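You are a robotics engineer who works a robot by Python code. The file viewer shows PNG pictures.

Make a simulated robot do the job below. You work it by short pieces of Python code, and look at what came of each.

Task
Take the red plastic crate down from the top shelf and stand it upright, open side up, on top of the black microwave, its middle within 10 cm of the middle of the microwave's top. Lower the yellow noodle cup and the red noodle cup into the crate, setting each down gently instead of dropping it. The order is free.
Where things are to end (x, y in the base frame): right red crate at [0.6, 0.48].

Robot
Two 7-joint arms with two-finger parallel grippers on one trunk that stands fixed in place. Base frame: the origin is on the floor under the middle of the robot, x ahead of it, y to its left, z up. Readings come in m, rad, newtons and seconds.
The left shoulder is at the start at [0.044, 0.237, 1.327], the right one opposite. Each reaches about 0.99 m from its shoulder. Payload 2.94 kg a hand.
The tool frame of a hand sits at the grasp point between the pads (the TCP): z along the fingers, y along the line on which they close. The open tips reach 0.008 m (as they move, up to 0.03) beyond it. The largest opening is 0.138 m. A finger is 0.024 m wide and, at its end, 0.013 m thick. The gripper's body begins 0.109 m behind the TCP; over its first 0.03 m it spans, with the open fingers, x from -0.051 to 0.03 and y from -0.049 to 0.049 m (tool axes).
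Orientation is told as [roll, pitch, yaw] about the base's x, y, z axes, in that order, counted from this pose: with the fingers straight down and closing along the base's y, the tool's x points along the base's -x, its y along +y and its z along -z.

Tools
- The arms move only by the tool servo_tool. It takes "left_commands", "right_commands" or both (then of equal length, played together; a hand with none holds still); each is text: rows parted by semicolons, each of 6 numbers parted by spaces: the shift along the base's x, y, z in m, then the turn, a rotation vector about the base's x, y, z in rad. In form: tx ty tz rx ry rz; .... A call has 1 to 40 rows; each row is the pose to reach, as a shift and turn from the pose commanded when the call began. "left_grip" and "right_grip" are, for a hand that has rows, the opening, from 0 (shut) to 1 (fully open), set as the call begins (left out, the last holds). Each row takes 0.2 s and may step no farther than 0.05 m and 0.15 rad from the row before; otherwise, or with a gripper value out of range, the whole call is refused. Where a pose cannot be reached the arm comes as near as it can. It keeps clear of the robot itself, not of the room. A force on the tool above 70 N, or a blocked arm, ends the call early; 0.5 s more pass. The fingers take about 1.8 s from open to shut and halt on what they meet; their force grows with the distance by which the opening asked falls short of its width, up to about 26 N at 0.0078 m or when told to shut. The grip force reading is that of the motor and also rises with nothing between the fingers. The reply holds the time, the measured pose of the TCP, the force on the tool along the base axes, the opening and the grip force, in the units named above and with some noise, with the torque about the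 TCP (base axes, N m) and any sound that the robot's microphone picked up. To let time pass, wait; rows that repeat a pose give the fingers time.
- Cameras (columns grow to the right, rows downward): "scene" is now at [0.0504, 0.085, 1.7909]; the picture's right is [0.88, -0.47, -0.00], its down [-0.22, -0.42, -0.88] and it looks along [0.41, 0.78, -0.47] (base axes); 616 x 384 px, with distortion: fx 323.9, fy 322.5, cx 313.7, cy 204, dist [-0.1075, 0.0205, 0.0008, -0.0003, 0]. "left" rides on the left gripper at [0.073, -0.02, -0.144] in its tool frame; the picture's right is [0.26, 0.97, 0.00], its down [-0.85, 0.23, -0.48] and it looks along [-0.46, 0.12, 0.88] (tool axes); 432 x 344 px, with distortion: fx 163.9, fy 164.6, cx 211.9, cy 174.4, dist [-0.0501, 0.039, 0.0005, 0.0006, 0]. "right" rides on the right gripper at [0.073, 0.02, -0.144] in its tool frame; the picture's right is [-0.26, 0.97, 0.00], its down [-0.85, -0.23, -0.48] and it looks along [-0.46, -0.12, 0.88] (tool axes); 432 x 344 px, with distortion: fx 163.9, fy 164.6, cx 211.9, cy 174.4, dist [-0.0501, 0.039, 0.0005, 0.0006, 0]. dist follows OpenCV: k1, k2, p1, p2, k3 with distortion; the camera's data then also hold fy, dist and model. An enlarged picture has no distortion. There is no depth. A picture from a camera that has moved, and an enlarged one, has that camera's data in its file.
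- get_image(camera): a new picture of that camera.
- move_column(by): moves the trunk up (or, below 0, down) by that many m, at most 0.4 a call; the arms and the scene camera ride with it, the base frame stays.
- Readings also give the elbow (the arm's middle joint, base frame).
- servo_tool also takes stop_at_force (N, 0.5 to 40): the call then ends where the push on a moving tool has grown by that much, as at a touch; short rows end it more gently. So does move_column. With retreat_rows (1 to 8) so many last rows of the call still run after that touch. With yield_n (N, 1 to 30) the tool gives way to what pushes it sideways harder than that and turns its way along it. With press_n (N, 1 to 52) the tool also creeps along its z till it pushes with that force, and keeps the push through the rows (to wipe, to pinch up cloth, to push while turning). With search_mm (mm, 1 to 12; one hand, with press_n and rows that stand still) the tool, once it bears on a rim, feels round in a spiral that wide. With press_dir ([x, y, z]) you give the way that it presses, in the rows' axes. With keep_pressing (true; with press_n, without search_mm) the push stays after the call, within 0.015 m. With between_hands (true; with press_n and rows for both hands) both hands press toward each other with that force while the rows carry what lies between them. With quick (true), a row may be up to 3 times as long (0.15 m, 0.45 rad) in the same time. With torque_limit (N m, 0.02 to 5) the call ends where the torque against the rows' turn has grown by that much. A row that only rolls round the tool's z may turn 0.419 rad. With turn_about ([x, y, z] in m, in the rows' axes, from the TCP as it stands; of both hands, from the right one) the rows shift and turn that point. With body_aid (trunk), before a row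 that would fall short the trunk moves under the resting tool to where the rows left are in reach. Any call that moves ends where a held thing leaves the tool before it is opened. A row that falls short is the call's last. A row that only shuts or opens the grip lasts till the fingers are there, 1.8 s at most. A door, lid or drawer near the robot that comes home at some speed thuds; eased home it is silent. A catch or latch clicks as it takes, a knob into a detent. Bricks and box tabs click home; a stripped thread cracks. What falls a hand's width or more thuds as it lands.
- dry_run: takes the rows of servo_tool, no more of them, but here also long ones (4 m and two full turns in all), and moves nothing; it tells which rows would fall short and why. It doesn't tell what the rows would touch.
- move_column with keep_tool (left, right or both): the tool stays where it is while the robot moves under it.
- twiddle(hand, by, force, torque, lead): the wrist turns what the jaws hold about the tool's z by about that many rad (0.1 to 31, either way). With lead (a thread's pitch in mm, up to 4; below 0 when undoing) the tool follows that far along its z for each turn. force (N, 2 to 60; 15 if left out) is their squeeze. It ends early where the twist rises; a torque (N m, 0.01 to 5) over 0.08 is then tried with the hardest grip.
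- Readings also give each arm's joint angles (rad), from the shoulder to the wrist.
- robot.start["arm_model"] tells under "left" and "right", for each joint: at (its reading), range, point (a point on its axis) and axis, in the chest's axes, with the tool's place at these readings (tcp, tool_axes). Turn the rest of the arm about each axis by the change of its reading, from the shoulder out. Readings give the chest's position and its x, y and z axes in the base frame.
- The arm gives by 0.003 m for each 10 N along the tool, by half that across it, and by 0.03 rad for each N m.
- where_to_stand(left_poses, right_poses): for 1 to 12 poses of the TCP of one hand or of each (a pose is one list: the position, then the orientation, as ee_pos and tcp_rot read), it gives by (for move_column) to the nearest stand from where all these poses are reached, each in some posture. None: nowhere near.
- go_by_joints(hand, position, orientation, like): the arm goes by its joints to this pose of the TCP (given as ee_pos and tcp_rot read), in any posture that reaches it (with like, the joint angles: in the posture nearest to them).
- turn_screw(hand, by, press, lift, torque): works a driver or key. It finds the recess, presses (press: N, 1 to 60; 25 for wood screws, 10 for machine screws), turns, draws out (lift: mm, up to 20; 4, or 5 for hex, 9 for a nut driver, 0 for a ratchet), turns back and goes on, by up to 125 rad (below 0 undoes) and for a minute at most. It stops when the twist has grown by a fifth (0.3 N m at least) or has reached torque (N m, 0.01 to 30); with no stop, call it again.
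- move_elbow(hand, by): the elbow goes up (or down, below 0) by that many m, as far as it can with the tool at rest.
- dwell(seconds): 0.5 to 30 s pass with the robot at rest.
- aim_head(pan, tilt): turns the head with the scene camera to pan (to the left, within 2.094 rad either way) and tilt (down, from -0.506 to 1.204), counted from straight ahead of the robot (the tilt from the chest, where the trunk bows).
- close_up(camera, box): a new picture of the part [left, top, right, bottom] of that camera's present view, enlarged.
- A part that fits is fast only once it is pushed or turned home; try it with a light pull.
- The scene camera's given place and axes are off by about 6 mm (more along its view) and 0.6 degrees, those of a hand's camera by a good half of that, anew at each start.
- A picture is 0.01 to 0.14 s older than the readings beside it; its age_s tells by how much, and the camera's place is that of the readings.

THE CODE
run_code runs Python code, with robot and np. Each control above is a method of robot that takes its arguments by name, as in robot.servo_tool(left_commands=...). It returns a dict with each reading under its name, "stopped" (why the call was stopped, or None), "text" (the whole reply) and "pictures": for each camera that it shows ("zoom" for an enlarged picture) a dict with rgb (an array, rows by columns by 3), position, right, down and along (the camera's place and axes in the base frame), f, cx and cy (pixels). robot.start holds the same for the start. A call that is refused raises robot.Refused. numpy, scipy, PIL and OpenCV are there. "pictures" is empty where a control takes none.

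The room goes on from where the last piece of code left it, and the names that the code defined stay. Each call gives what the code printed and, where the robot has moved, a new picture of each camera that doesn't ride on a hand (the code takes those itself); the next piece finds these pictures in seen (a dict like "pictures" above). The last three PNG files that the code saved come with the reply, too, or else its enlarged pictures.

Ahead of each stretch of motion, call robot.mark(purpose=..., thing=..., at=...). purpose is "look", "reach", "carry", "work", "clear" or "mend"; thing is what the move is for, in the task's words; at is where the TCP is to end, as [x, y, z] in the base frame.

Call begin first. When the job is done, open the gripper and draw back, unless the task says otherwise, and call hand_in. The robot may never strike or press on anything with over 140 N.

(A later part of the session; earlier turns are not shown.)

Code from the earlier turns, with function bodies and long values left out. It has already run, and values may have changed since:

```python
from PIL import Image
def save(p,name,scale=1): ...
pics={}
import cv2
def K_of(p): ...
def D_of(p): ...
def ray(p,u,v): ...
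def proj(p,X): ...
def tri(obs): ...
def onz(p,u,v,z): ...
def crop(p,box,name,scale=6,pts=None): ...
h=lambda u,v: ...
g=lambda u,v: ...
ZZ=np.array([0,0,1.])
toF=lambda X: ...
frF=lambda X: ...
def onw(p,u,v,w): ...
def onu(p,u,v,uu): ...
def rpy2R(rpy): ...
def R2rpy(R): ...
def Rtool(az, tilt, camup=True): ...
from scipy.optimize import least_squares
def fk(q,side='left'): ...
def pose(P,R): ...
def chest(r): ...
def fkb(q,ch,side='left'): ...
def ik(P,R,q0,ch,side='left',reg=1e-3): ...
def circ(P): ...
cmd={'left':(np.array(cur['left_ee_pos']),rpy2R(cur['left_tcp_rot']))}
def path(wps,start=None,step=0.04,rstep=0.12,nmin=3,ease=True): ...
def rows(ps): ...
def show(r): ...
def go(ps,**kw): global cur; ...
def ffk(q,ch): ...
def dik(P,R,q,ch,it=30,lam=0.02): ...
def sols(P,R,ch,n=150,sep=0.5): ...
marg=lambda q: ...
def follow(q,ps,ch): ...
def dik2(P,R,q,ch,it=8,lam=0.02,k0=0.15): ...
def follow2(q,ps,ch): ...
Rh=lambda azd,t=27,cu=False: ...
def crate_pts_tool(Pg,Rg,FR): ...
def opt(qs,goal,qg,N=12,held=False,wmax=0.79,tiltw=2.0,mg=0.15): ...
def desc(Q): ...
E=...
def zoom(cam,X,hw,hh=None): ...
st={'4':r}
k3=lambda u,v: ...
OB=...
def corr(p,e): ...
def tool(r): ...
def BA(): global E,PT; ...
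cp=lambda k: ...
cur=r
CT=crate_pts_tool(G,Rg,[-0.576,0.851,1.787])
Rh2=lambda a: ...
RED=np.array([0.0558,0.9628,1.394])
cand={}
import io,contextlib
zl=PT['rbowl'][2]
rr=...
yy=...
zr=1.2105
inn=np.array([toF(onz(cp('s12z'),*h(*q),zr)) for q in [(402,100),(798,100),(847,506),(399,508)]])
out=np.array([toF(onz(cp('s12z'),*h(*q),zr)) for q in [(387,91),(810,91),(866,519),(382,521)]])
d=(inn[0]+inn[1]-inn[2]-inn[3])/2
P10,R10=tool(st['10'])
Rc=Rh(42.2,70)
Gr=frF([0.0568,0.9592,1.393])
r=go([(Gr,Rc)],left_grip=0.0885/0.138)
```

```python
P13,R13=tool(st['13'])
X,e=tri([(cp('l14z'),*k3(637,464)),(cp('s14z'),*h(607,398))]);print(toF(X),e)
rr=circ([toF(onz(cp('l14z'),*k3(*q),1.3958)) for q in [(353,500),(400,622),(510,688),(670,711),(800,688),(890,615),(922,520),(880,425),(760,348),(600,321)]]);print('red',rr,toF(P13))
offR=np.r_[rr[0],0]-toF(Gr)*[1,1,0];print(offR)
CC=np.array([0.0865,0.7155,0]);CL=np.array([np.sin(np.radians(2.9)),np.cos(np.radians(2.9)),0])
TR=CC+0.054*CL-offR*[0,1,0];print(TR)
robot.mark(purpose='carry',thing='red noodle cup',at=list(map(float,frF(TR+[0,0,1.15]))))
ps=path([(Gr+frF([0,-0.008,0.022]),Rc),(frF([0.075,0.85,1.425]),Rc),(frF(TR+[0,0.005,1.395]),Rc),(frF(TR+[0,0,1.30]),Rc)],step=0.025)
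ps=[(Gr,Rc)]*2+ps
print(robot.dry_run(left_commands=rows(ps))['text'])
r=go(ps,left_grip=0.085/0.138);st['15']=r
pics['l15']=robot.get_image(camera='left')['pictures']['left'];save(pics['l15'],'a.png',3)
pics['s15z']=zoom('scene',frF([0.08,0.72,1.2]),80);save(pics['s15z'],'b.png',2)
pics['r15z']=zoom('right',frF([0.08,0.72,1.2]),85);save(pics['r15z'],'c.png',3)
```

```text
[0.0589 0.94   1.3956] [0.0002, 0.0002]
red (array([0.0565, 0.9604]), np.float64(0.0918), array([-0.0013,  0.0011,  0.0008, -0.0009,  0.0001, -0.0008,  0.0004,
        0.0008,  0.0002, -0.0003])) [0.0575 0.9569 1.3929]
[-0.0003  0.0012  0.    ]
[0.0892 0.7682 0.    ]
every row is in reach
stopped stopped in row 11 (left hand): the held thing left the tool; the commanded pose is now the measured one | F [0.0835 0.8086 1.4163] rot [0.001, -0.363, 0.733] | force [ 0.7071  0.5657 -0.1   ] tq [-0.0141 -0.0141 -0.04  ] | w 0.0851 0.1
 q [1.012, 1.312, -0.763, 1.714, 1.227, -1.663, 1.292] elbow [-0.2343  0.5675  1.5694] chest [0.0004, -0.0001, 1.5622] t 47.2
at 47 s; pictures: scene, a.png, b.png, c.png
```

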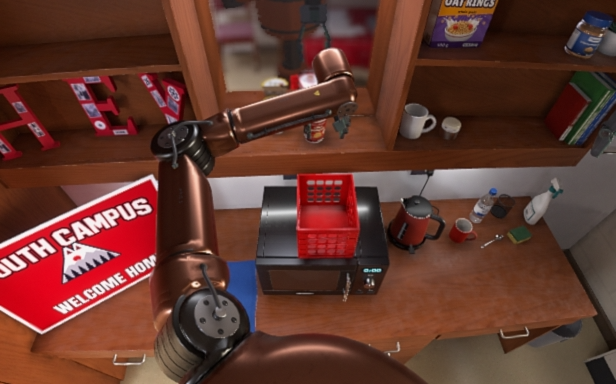

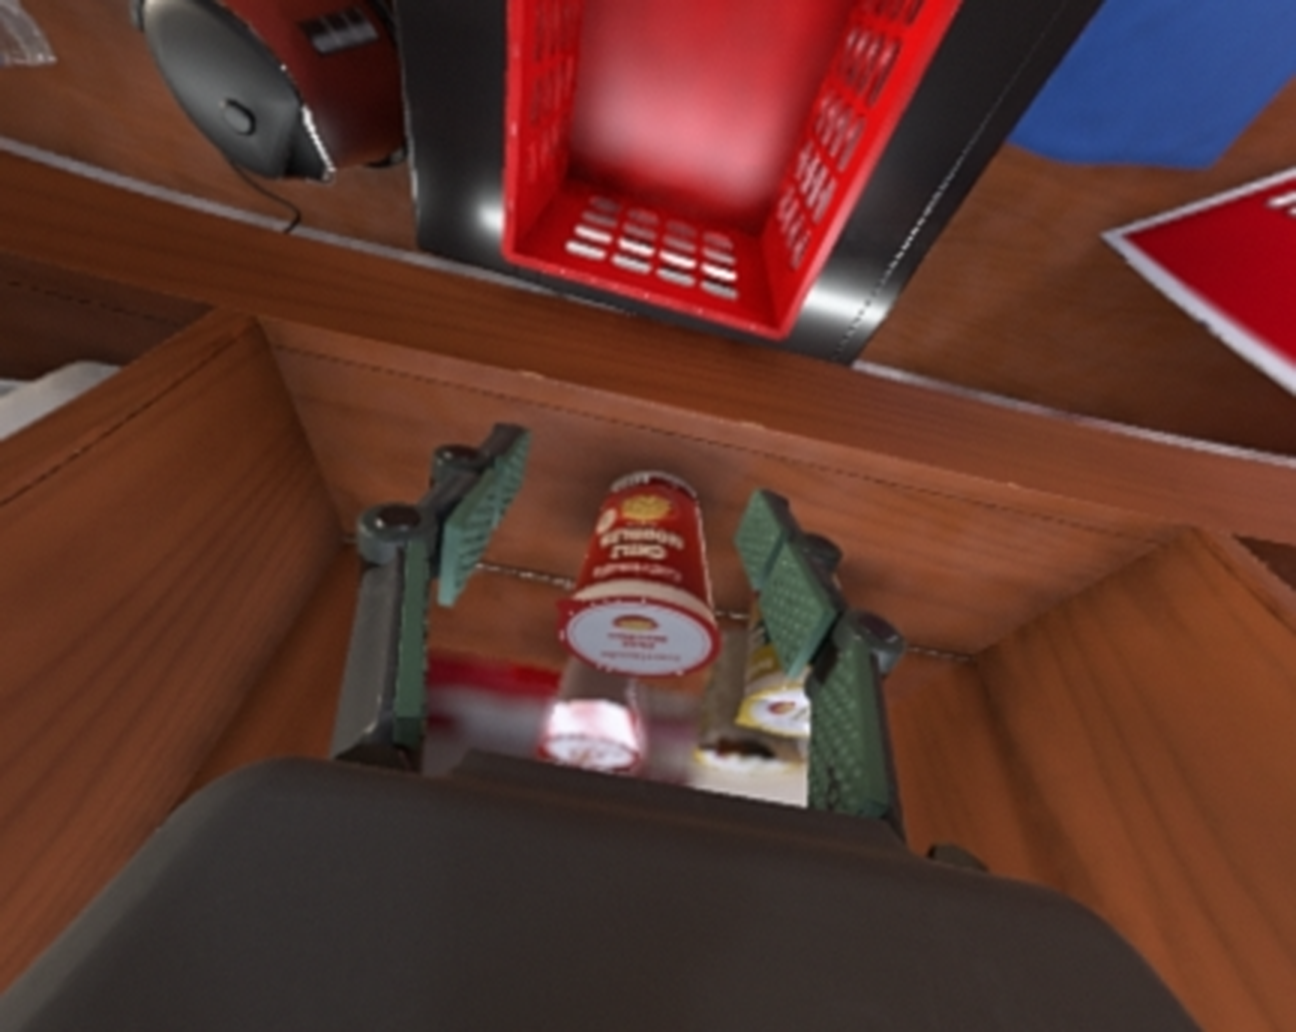

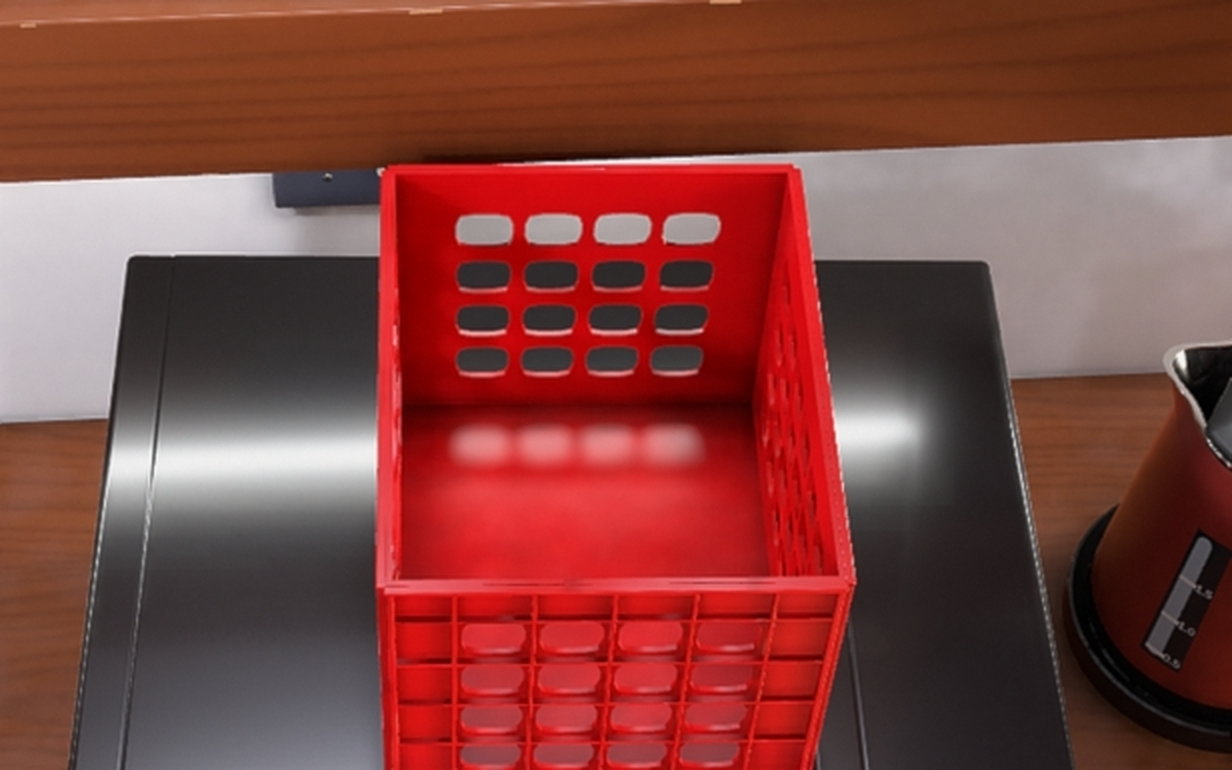

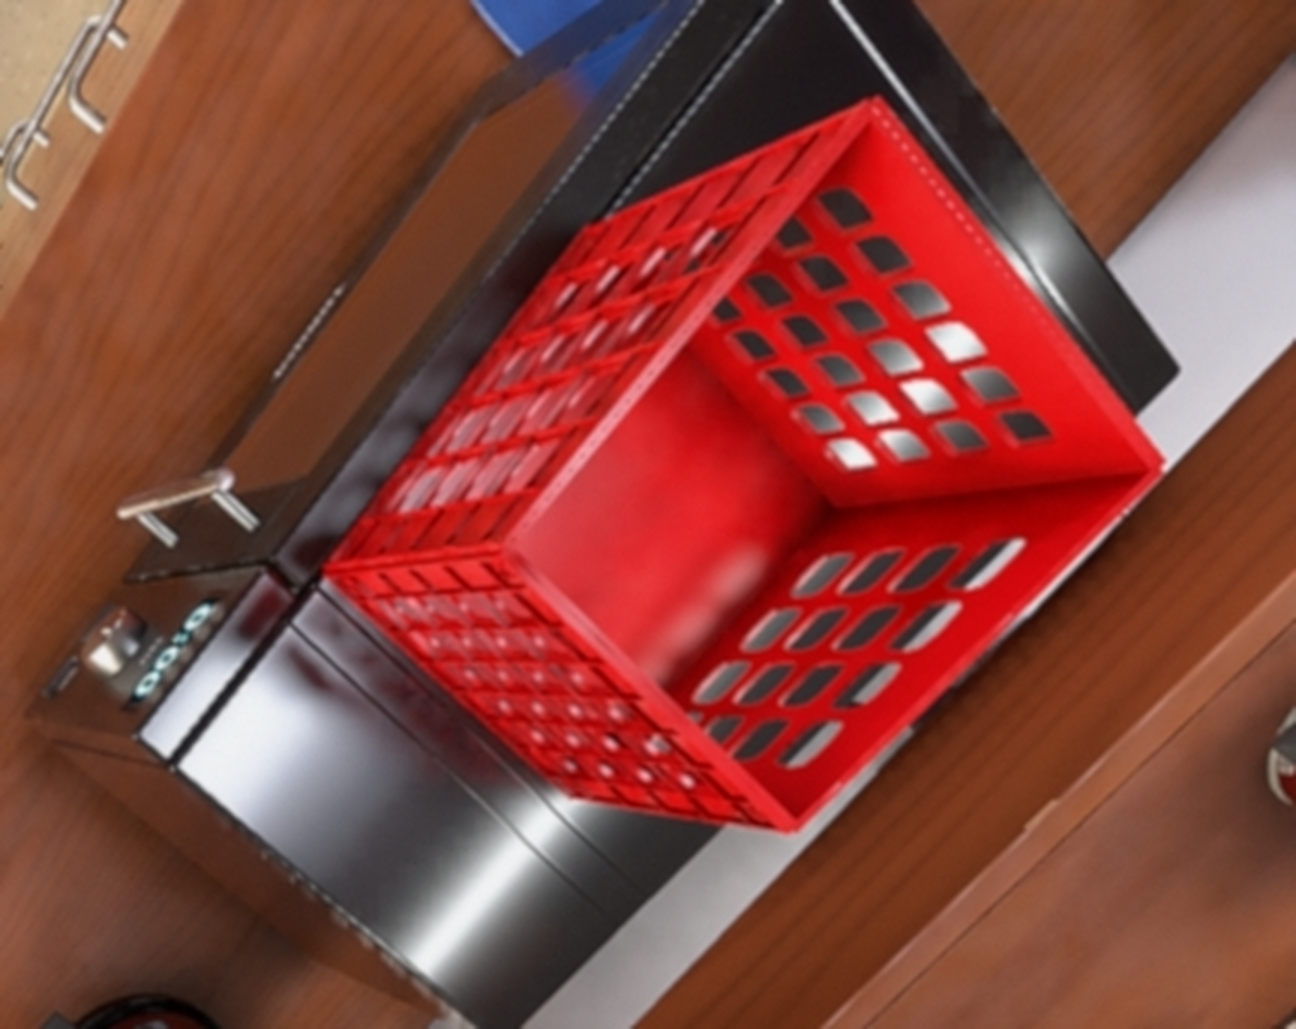

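```python
print(st['15']['text'])
print([np.round(toF(P),3) for P,_ in ps[:12]])
pics['l15z']=zoom('left',frF([0.05,0.93,1.35]),75);save(pics['l15z'],'a.png',3)
pics['r15c']=zoom('right',frF([0.05,0.93,1.35]),50);save(pics['r15c'],'b.png',2)
pics['s15c']=zoom('scene',frF([0.05,0.93,1.35]),50);save(pics['s15c'],'c.png',2)
```

```text
time: 47.2
left_ee_pos: [0.6308, 0.5127, 1.4163]
left_tcp_rot: [0.001, -0.363, 0.733]
left_force: [0.9, -0.1, -0.1]
left_torque: [-0.02, 0.0, -0.04]
left_gripper_width: 0.0851
left_finger_force: 0.1
left_joint angles: [1.012, 1.312, -0.763, 1.714, 1.227, -1.663, 1.292]
left_elbow: [0.2356, 0.5669, 1.5694]
right_ee_pos: [0.558, -0.1158, 1.7421]
right_tcp_rot: [0.0, -0.001, -0.001]
right_force: [0.0, 0.3, -0.5]
right_torque: [-0.03, -0.03, 0.01]
right_gripper_width: 0.138
right_finger_force: 0.0
right_joint angles: [2.213, 0.757, -1.604, 0.789, -1.005, 2.012, -2.592]
right_elbow: [0.3195, -0.3076, 1.8352]
left joints allow a turn about the tool's z of: [4.363, -1.92]
trunk travel left (down, up): [-0.733, 0.001]
chest position: [0.0004, -0.0001, 1.5622]
chest axes: [[1.0, 0.0, 0.0006], [0.0, 1.0, -0.0001], [-0.0006, 0.0001, 1.0]]
head pan, tilt: [0.721, 0.899]
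stopped in row 11 (left hand): the held thing left the tool; the commanded pose is now the measured one
[array([0.057, 0.959, 1.393]), array([0.057, 0.959, 1.393]), array([0.057, 0.957, 1.401]), array([0.057, 0.951, 1.415]), array([0.06 , 0.928, 1.42 ]), array([0.064, 0.905, 1.423]), array([0.069, 0.882, 1.424]), array([0.073, 0.858, 1.425]), array([0.078, 0.835, 1.424]), array([0.082, 0.812, 1.419]), array([0.086, 0.79 , 1.41 ]), array([0.089, 0.773, 1.395])]
at 47 s; pictures: a.png, b.png, c.png
```

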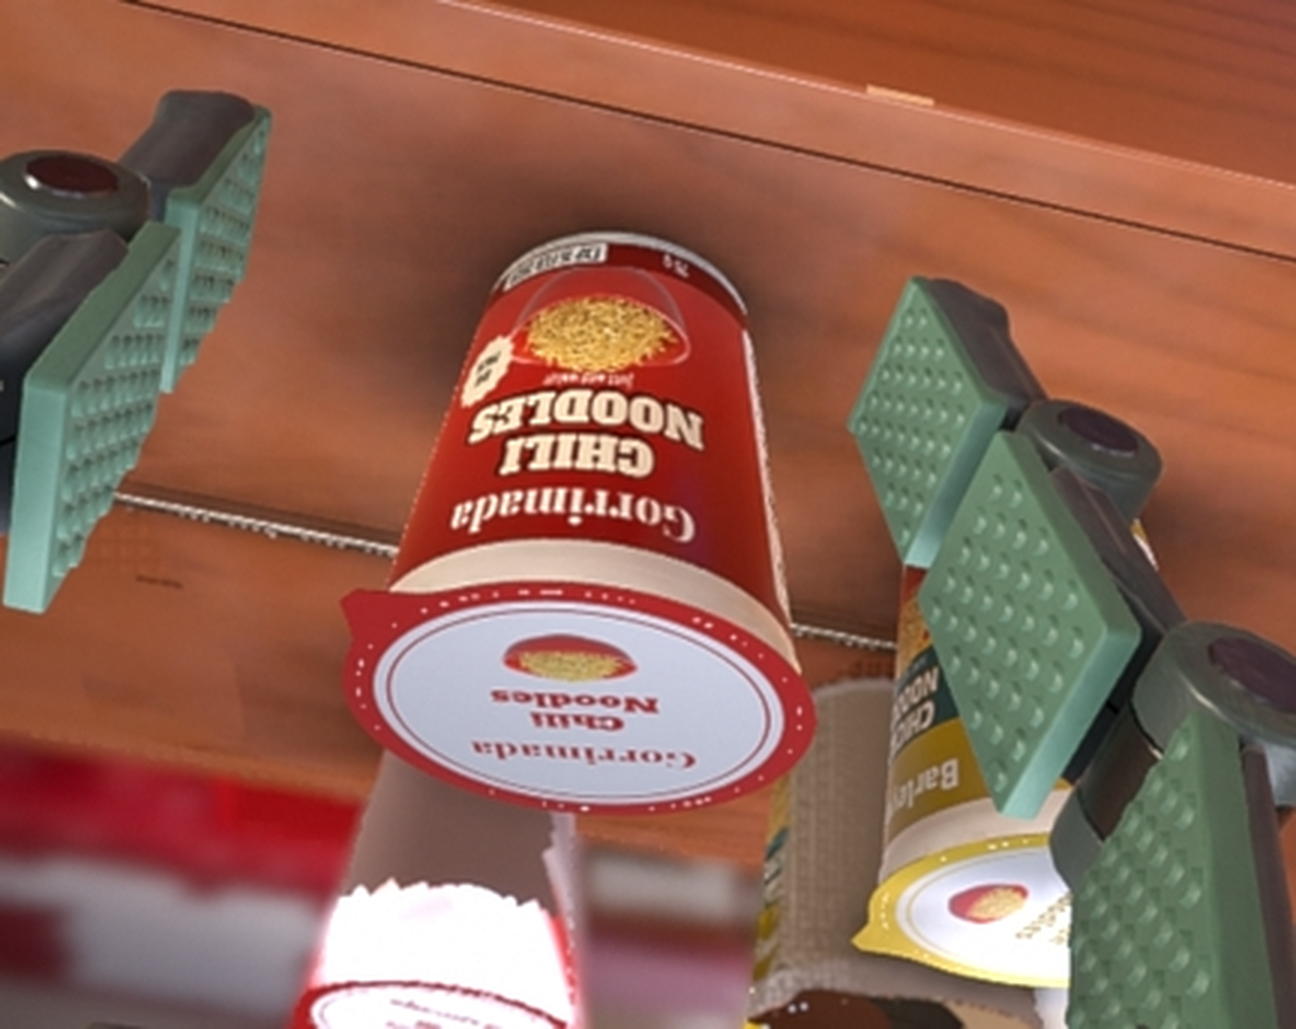

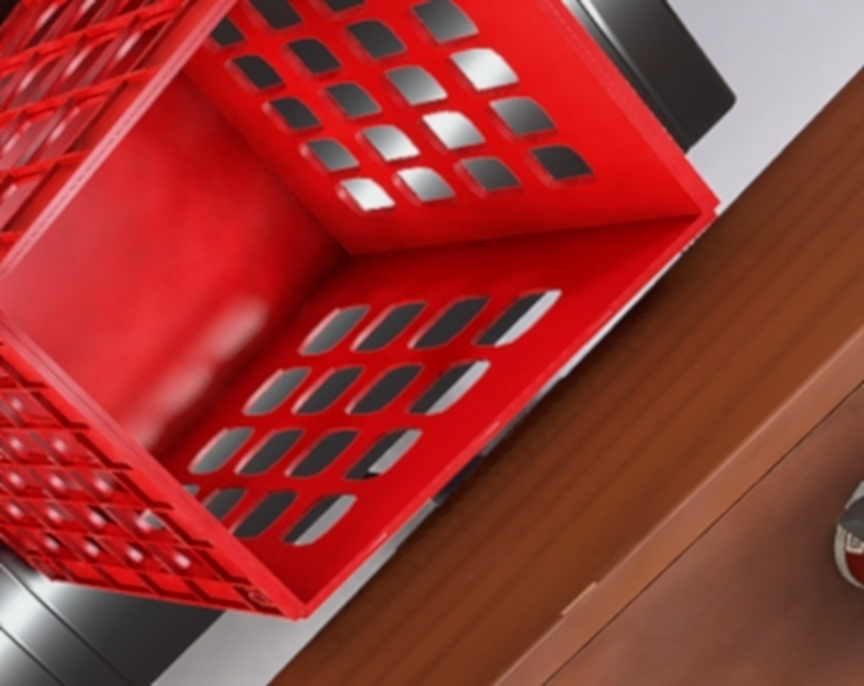

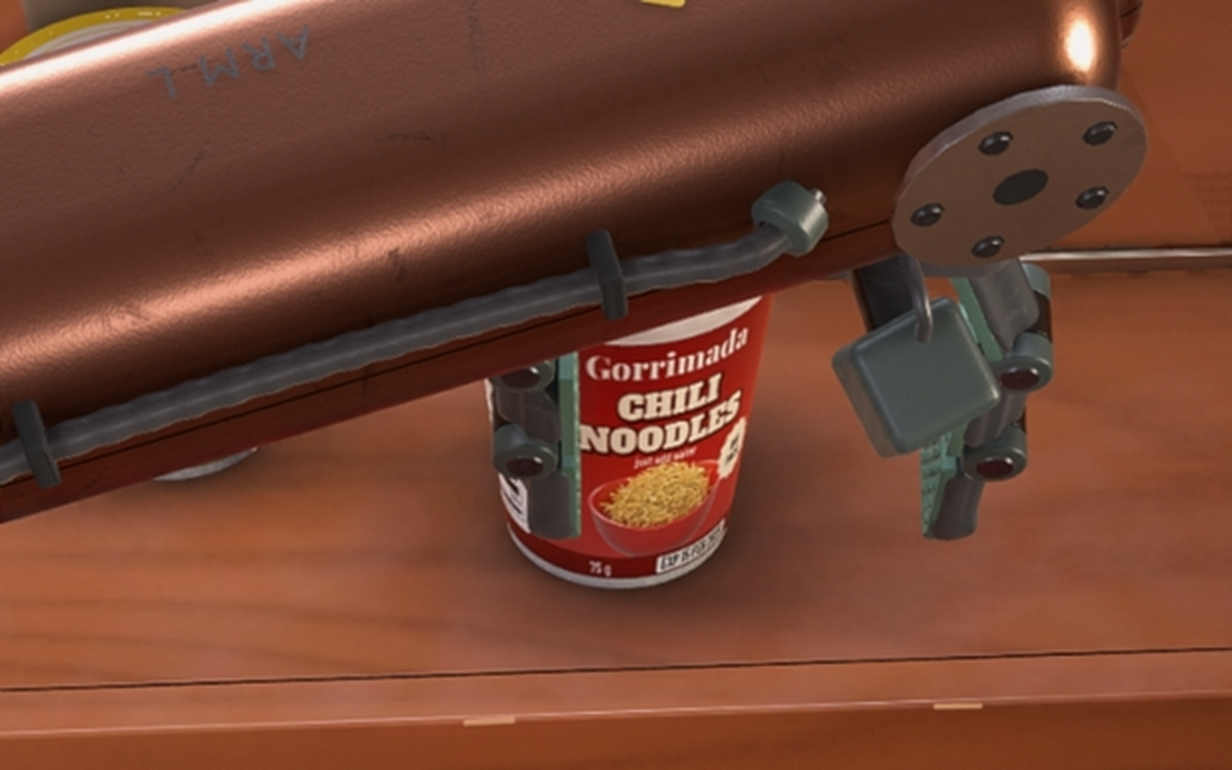

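```python
def ontoolx(k,r_,uv,x=0.0119):
    P,R=tool(r_);o,d=ray(cp(k),*uv);o=(o-P)@R;d=d@R;return o+d*(x-o[0])/d[0]
for k,r_,a,b in [('l14z',st['13'],(115,537),(1150,775)),('l14z',st['13'],(254,405),(1021,598)),('l15z',st['15'],(71,174),(1097,429)),('l12z',st['12'],(68,493),(939,709)),('l4f',st['4'],(417,177),(953,311)),('l4f',st['4'],(328,330),(1048,497))]:
    A,B=ontoolx(k,r_,k3(*a)),ontoolx(k,r_,k3(*b));print(k,A,B,'span-reading',round(B[1]-A[1]-r_['left_gripper_width'],4))
print('tip',ontoolx('l15z',st['15'],k3(271,110)),ontoolx('l15z',st['15'],k3(915,278)),'pad end',ontoolx('l15z',st['15'],k3(985,405)),'pad2',ontoolx('l15z',st['15'],k3(998,435)),ontoolx('l15z',st['15'],k3(1108,630)))
rr=circ([toF(onz(cp('l15z'),*k3(*q),1.3958)) for q in [(343,680),(400,762),(500,801),(620,814),(740,797),(816,715),(770,640),(670,594),(550,582)]]);print('red',rr)
print('rbase',circ([toF(onz(cp('s15c'),*h(*q),1.2888)) for q in [(508,535),(545,572),(620,589),(690,572),(725,535)]]))
print('tab',toF(onz(cp('l15z'),*k3(345,595),1.3958)))
# body radius from the silhouette
def sil(k,uv,c):
    o,d=ray(cp(k),*uv);o,d=toF(o),toF(d);t=((c-o[:2])@d[:2])/(d[:2]@d[:2]);X=o+t*d;return round(2*np.linalg.norm(X[:2]-c),4),round(X[2],4)
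print([sil('l15z',k3(*q),rr[0]) for q in [(387,586),(800,668),(440,430),(770,470),(490,290),(748,320)]])
```

```text
l14z [ 0.0119 -0.0568 -0.0538] [ 0.0119  0.0601 -0.0537] span-reading 0.0266
l14z [ 0.0119 -0.056  -0.0144] [ 0.0119  0.0582 -0.0148] span-reading 0.0239
l15z [ 0.0119 -0.0565 -0.0112] [ 0.0119  0.0565 -0.0112] span-reading 0.0279
l12z [ 0.0119 -0.0691 -0.0114] [ 0.0119  0.0706 -0.0131] span-reading 0.0317
l4f [ 0.0119 -0.0373 -0.0045] [ 0.0119  0.0371 -0.0049] span-reading 0.0287
l4f [ 0.0119 -0.0382 -0.0456] [ 0.0119  0.0382 -0.046 ] span-reading 0.0308
tip [ 0.0119 -0.0425  0.0215] [0.0119 0.0422 0.021 ] pad end [ 0.0119  0.0429 -0.0122] pad2 [ 0.0119  0.0425 -0.0187] [ 0.0119  0.0435 -0.0507]
red (array([0.061, 0.932]), np.float64(0.0924), array([-0.0006,  0.001 ,  0.0003, -0.0008, -0.0001, -0.0003,  0.0007,
        0.0008, -0.0011]))
rbase (array([0.0595, 0.9367]), np.float64(0.0653), array([-0.    ,  0.0001, -0.0001,  0.    , -0.    ]))
tab [0.1083 0.9054 1.3958]
[(np.float64(0.0818), np.float64(1.3765)), (np.float64(0.086), np.float64(1.3852)), (np.float64(0.0736), np.float64(1.3344)), (np.float64(0.0741), np.float64(1.3358)), (np.float64(0.0636), np.float64(1.2884)), (np.float64(0.0633), np.float64(1.2895))]
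at 47 s; pictures: none, as the robot has not moved
```

```python
P15,R15=tool(st['15']);c15=cp('l15z')
def intool(k):
    q=dict(pics[k]);q['position']=(c15['position']-P15)@R15
    for a in('right','down','along'):q[a]=c15[a]@R15
    return q
def ontx(k,uv,x=0.0119):
    o,d=ray(intool(k),*uv);return o+d*(x-o[0])/d[0]
for k,r_,a,b in [('l14z',st['13'],(115,537),(1150,775)),('l14z',st['13'],(254,405),(1021,598)),('l15z',st['15'],(71,174),(1097,429)),('l12z',st['12'],(68,493),(939,709)),('l4f',st['4'],(417,177),(953,311)),('l4f',st['4'],(328,330),(1048,497))]:
    A,B=ontx(k,k3(*a)),ontx(k,k3(*b));P,R=tool(r_);print(k,A,B,'span-reading',round(B[1]-A[1]-r_['left_gripper_width'],4),'cam',(pics[k]['position']-P)@R)
# lid centre in the hand's frame at the grasp
def lidfit(k,pts,up,D=0.0926):
    q=intool(k)
    def f(c):
        o_=[]
        for uv in pts:
            o,d=ray(q,*uv);X=o+d*((c-o)@up)/(d@up);o_.append(np.linalg.norm(X-c)-D/2)
        return o_
    return least_squares(f,[0,0,0.0]).x
print(lidfit('l14z',[k3(*q) for q in [(353,500),(400,622),(510,688),(670,711),(800,688),(890,615),(922,520),(880,425),(760,348),(600,321)]],Rc.T@ZZ))
```

```text
l14z [ 0.0119 -0.06   -0.0528] [ 0.0119  0.0604 -0.0531] span-reading 0.0301 cam [ 0.0687 -0.0192 -0.1437]
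l14z [ 0.0119 -0.0592 -0.0121] [ 0.0119  0.0584 -0.013 ] span-reading 0.0273 cam [ 0.0687 -0.0192 -0.1437]
l15z [ 0.0119 -0.0565 -0.0112] [ 0.0119  0.0565 -0.0112] span-reading 0.0279 cam [ 0.0705 -0.0208 -0.1457]
l12z [ 0.0119 -0.0682 -0.0165] [ 0.0119  0.0682 -0.0168] span-reading 0.0285 cam [ 0.0726 -0.0205 -0.1442]
l4f [ 0.0119 -0.0368 -0.0075] [ 0.0119  0.0366 -0.0075] span-reading 0.0276 cam [ 0.0716 -0.0216 -0.1447]
l4f [ 0.0119 -0.0375 -0.0481] [ 0.0119  0.0379 -0.0481] span-reading 0.0297 cam [ 0.0716 -0.0216 -0.1447]
[-0.0032 -0.0006 -0.0018]
at 47 s; pictures: none, as the robot has not moved
```

```python
Gr=frF([0.0603,0.934,1.3958])+0.024*Rc[:,2]
robot.mark(purpose='mend',thing='red noodle cup',at=list(map(float,Gr)))
r=go(path([(frF([0.060,0.865,1.412]),Rc),(Gr,Rc)],step=0.018),left_grip=0.113/0.138);st['16']=r
pics['l16z']=robot.close_up(camera='left',box=[110,85,320,252])['pictures']['zoom'];save(pics['l16z'],'a.png',3)
pics['s16z']=zoom('scene',frF(RED),55);save(pics['s16z'],'b.png',2)
```

```text
stopped None | F [0.0607 0.9424 1.3722] rot [-0.001, -0.348, 0.733] | force [-0.4243  0.4243  0.1   ] tq [-0.0636 -0.0071 -0.01  ] | w 0.113 0.0
 q [1.115, 1.121, -0.836, 1.079, 1.147, -1.489, 0.874] elbow [-0.1615  0.5773  1.5533] chest [0.0006, 0.0002, 1.5622] t 49.9
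at 50 s; pictures: scene, a.png, b.png
```

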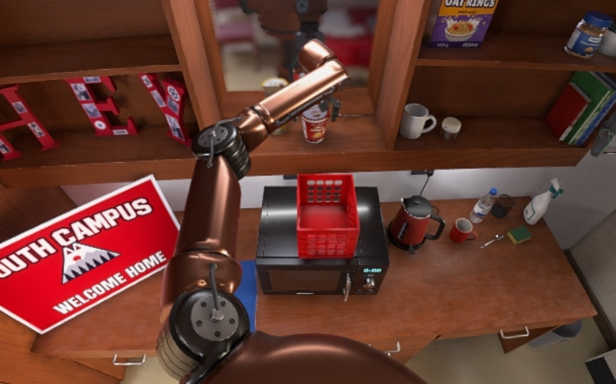

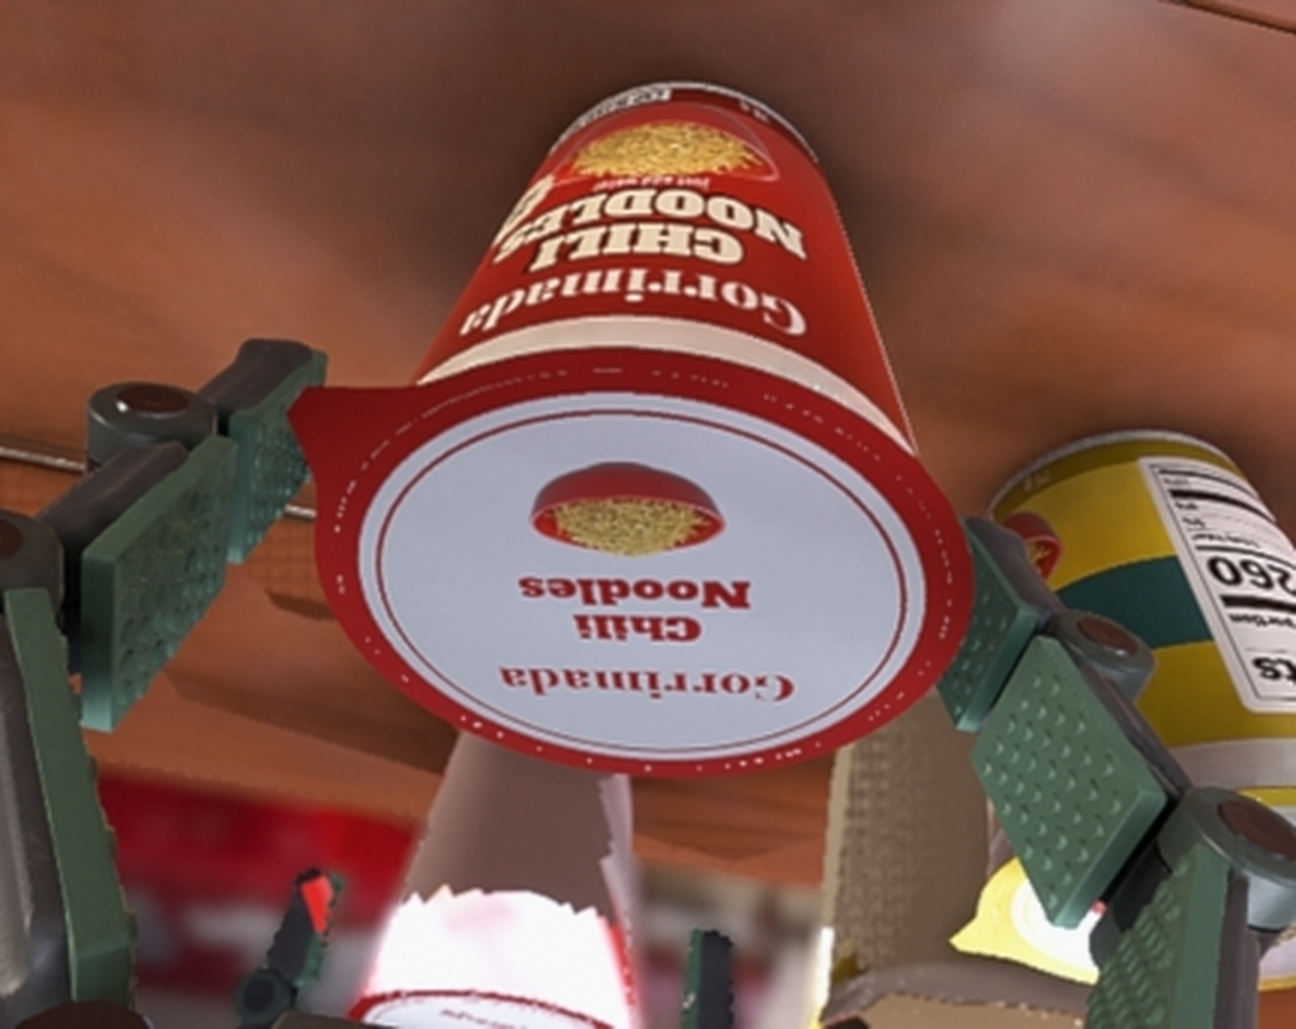

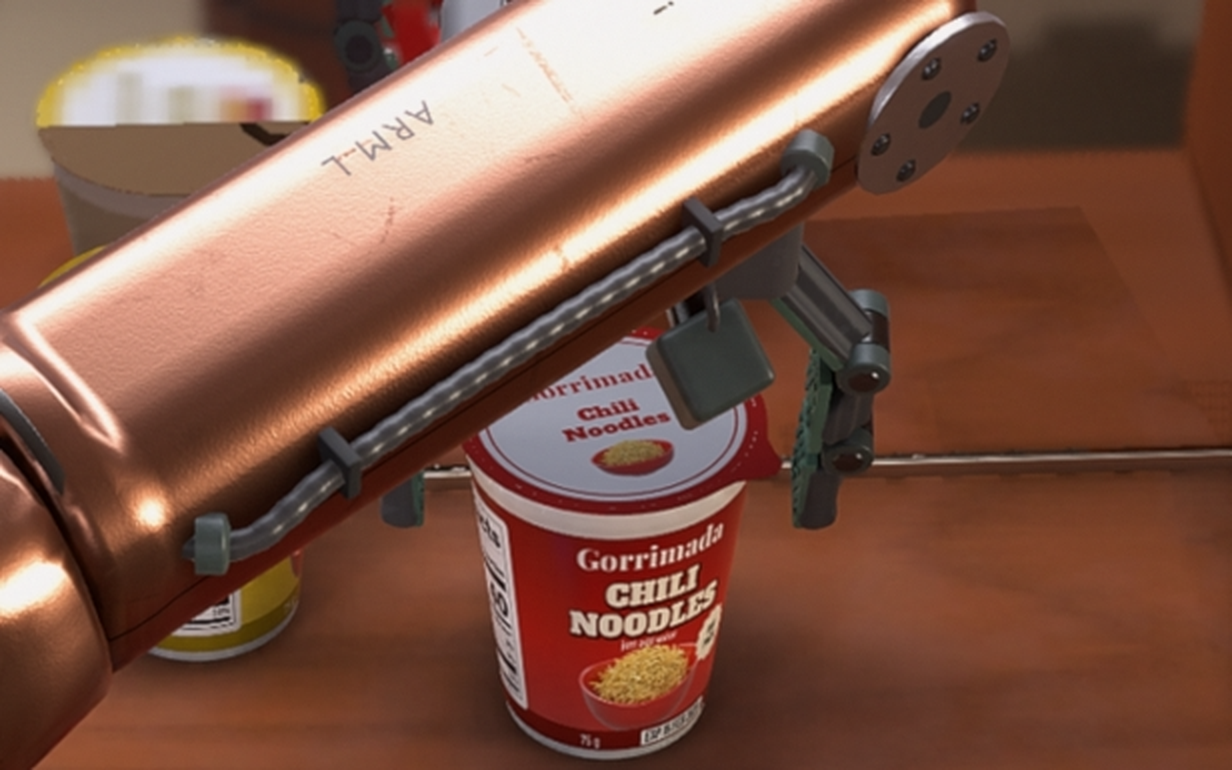

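```python
c=lidfit('l16z',[k3(*q) for q in [(314,540),(360,665),(480,743),(660,777),(830,751),(935,680),(973,580),(920,460),(780,378),(600,346)]],Rc.T@ZZ);print(c)
if abs(c[0])>0.002: Gr=Gr+frF([0,-c[0]/0.94,0])
r=go([(Gr,Rc)],left_grip=0.085/0.138);st['17']=r
for i in range(3):
    r=robot.get_image(camera='left');print({k:r.get(k) for k in ('time','left_gripper_width','left_finger_force','left_force')})
pics['l17z']=robot.close_up(camera='left',box=[110,85,320,252])['pictures']['zoom'];save(pics['l17z'],'a.png',3)
pics['s17z']=zoom('scene',frF(RED),55);save(pics['s17z'],'b.png',2)
```

```text
[ 0.     -0.0006 -0.0243]
stopped None | F [0.0609 0.9422 1.3727] rot [-0.001, -0.349, 0.732] | force [ 0.     -0.4243  0.8   ] tq [0.0071 0.0212 0.01  ] | w 0.0895 10.5
 q [1.117, 1.121, -0.836, 1.077, 1.145, -1.491, 0.874] elbow [-0.159   0.5764  1.5561] chest [0.0003, -0.0001, 1.5622] t 51.7
{'time': None, 'left_gripper_width': None, 'left_finger_force': None, 'left_force': None}
{'time': None, 'left_gripper_width': None, 'left_finger_force': None, 'left_force': None}
{'time': None, 'left_gripper_width': None, 'left_finger_force': None, 'left_force': None}
at 52 s; pictures: scene, a.png, b.png
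```

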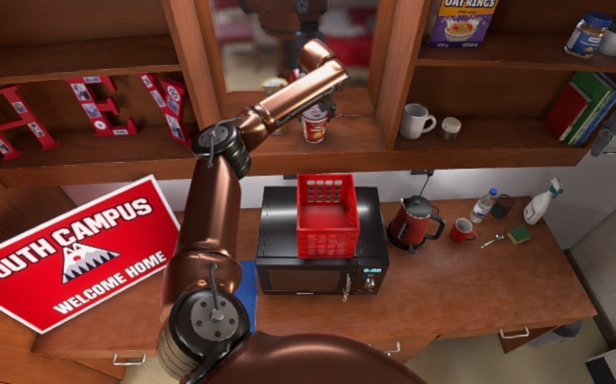

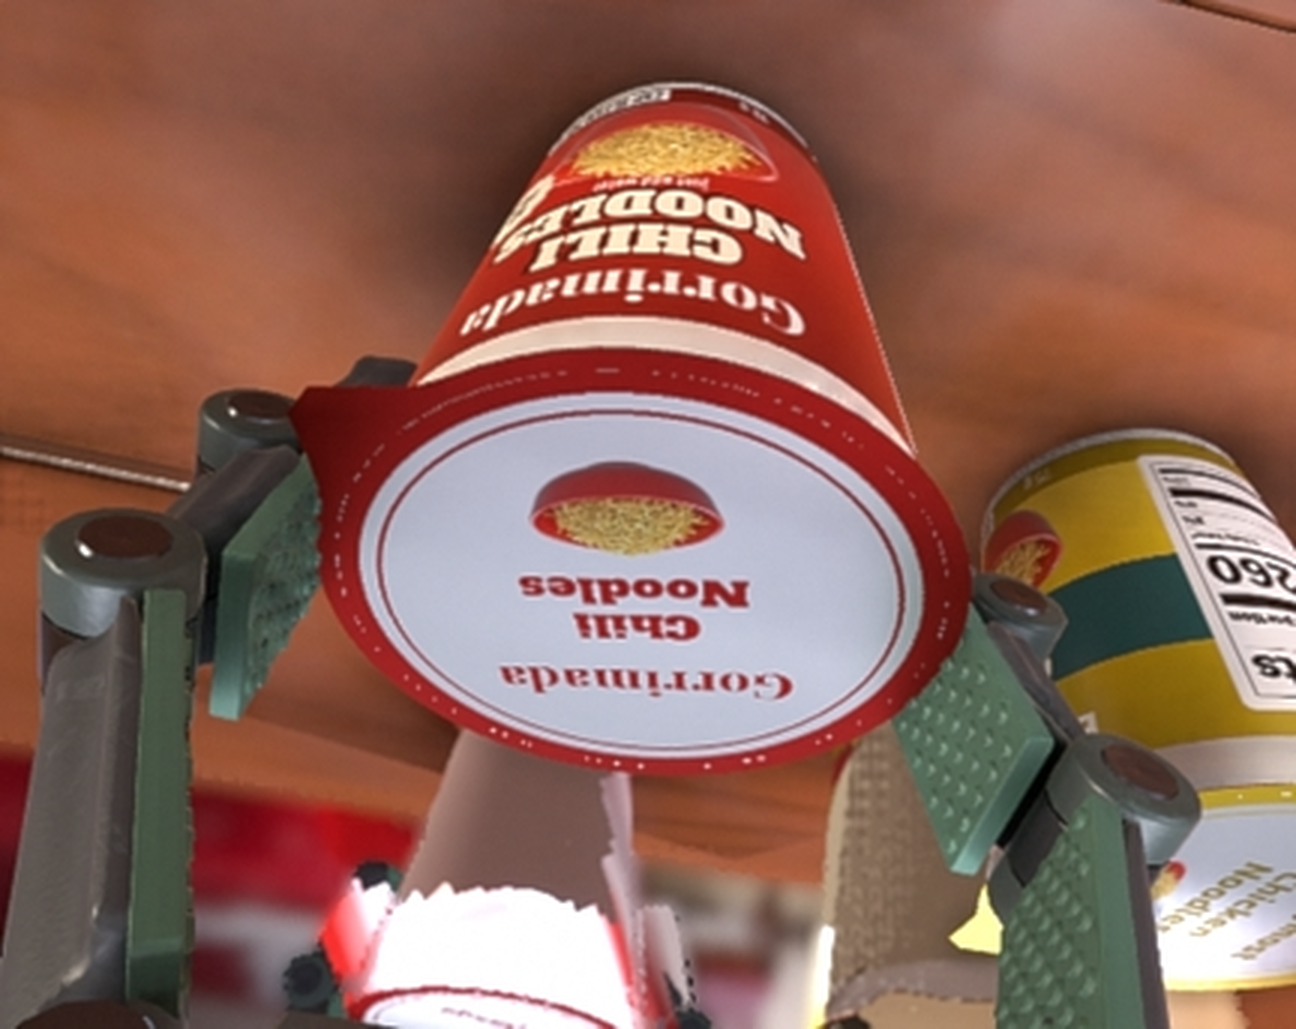

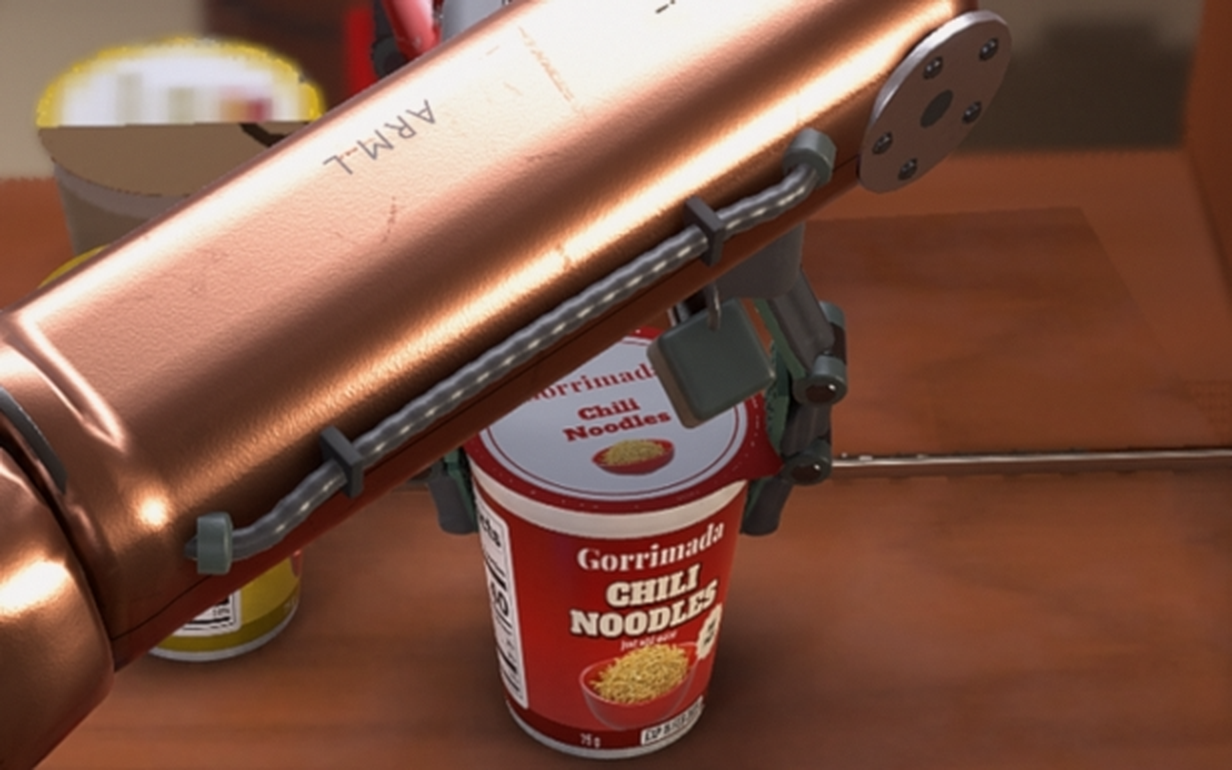

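```python
offT=toF(0.024*Rc[:,2])*[1,1,0]
TR=CC+0.054*CL+offT;print(TR)
robot.mark(purpose='carry',thing='red noodle cup',at=list(map(float,frF(TR+[0,0,1.13]))))
r=go(path([(Gr+frF([0,-0.002,0.018]),Rc)],step=0.008));st['18']=r
pics['l18z']=robot.close_up(camera='left',box=[110,85,320,252])['pictures']['zoom']
pics['s18z']=zoom('scene',frF(RED),55);save(pics['s18z'],'b.png',2)
pics['l18y']=robot.close_up(camera='left',box=[110,85,320,252])['pictures']['zoom']
Image.fromarray(np.hstack([pics[k]['rgb'] for k in('l17z','l18z','l18y')])).resize((1944,515),Image.LANCZOS).save('a.png')
def shift(a,b,box):
    A=cv2.cvtColor(pics[a]['rgb'],cv2.COLOR_RGB2GRAY);B=cv2.cvtColor(pics[b]['rgb'],cv2.COLOR_RGB2GRAY)
    m=cv2.matchTemplate(B,A[box[1]:box[3],box[0]:box[2]],cv2.TM_CCOEFF_NORMED);_,v,_,l=cv2.minMaxLoc(m);return l[0]-box[0],l[1]-box[1],round(v,2)
for k in('l18z','l18y'):print(shift('l17z',k,[160,150,270,240]),shift('l17z',k,[185,38,255,100]))
```

```text
[0.0896 0.7776 0.    ]
stopped None | F [0.061  0.9409 1.392 ] rot [-0.001, -0.349, 0.732] | force [-0.4243 -0.2828 -0.8   ] tq [ 0.0141 -0.0141 -0.02  ] | w 0.0895 11.0
 q [1.138, 1.129, -0.827, 1.084, 1.148, -1.518, 0.871] elbow [-0.1611  0.5762  1.5625] chest [0.0006, 0.0001, 1.5622] t 53.4
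(0, 0, 1.0) (0, 0, 1.0)
(0, 0, 1.0) (0, 0, 1.0)
at 53 s; pictures: scene, b.png, a.png
```

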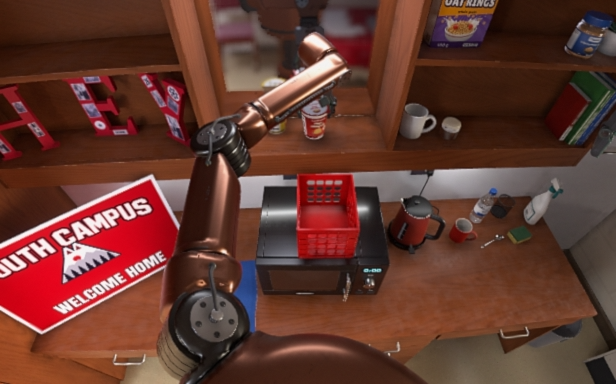

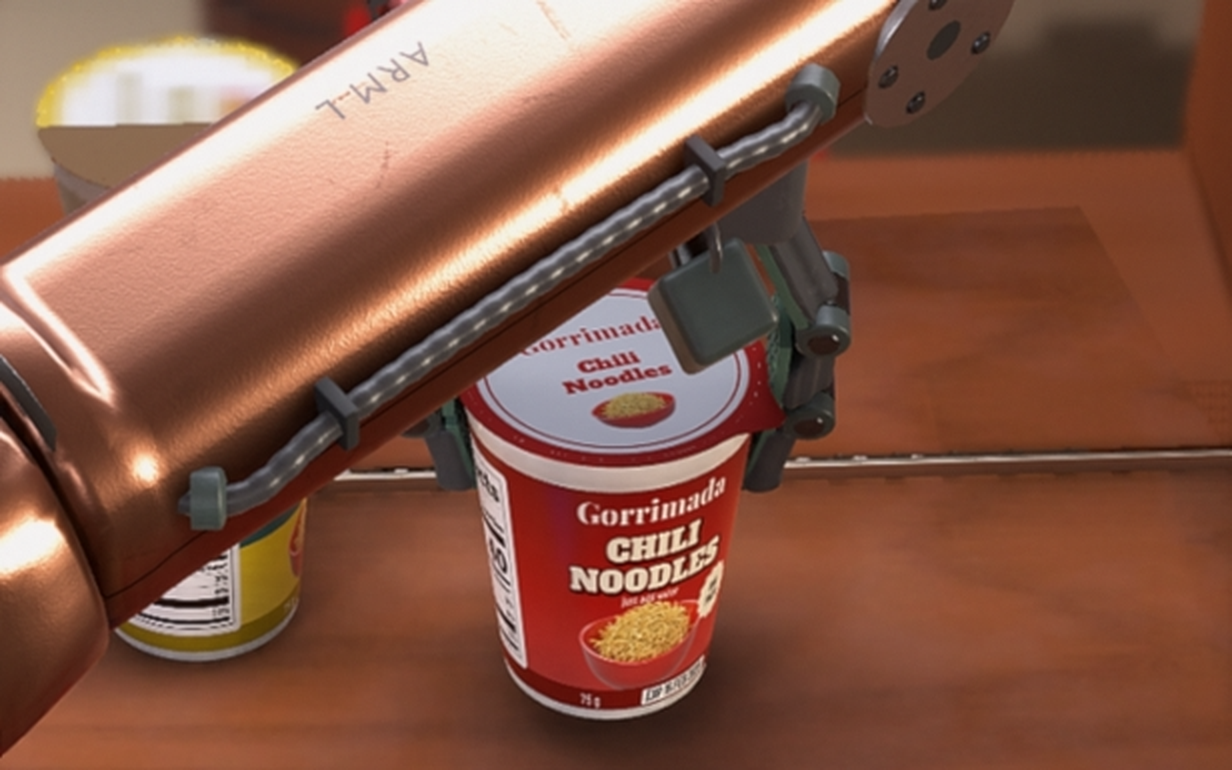

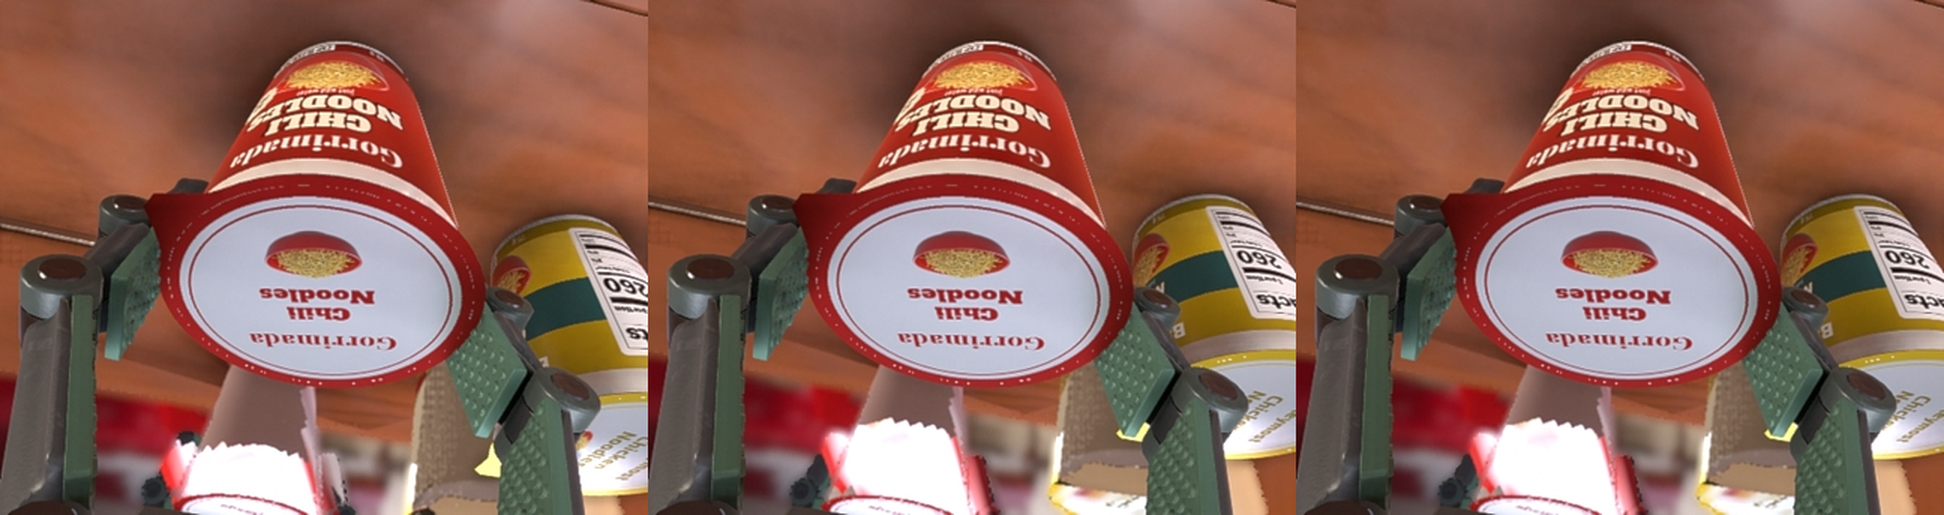

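```python
ps=path([(frF([0.075,0.86,1.403]),Rc),(frF(TR+[0,0.008,1.375]),Rc),(frF(TR+[0,0,1.265]),Rc)],step=0.02)
d=robot.dry_run(left_commands=rows(ps+[(frF(TR+[0,0,1.12]),Rc)]))['text'];print(d)
assert d.startswith('every')
r=go(ps);st['19']=r
pics['l19z']=robot.close_up(camera='left',box=[110,85,320,252])['pictures']['zoom']
print(shift('l17z','l19z',[160,150,270,240]),shift('l17z','l19z',[185,38,255,100]))
pics['l19']=robot.get_image(camera='left')['pictures']['left'];save(pics['l19'],'a.png',3)
pics['s19z']=zoom('scene',frF([0.08,0.72,1.2]),80);save(pics['s19z'],'b.png',2)
pics['r19z']=zoom('right',frF([0.08,0.72,1.2]),85);save(pics['r19z'],'c.png',3)
print((proj(cp('l19'),[frF(x) for x in inn])+.5)*3-.5)
```

```text
every row is in reach
stopped None | F [0.0902 0.7793 1.2645] rot [-0.001, -0.349, 0.732] | force [-0.7778  0.6364 -0.8   ] tq [0.0071 0.0354 0.01  ] | w 0.0895 10.3
 q [0.782, 1.241, -0.836, 1.792, 1.051, -1.47, 1.426] elbow [-0.2474  0.5591  1.5067] chest [0.0005, 0.0002, 1.5624] t 57.1
(0, 0, 0.93) (0, 0, 0.99)
[[  795.6042   544.7076]
 [  435.6332   456.1573]
 [ -253.1376 -3376.117 ]
 [ 1917.4066  -738.9145]]
at 57 s; pictures: scene, a.png, b.png, c.png
```

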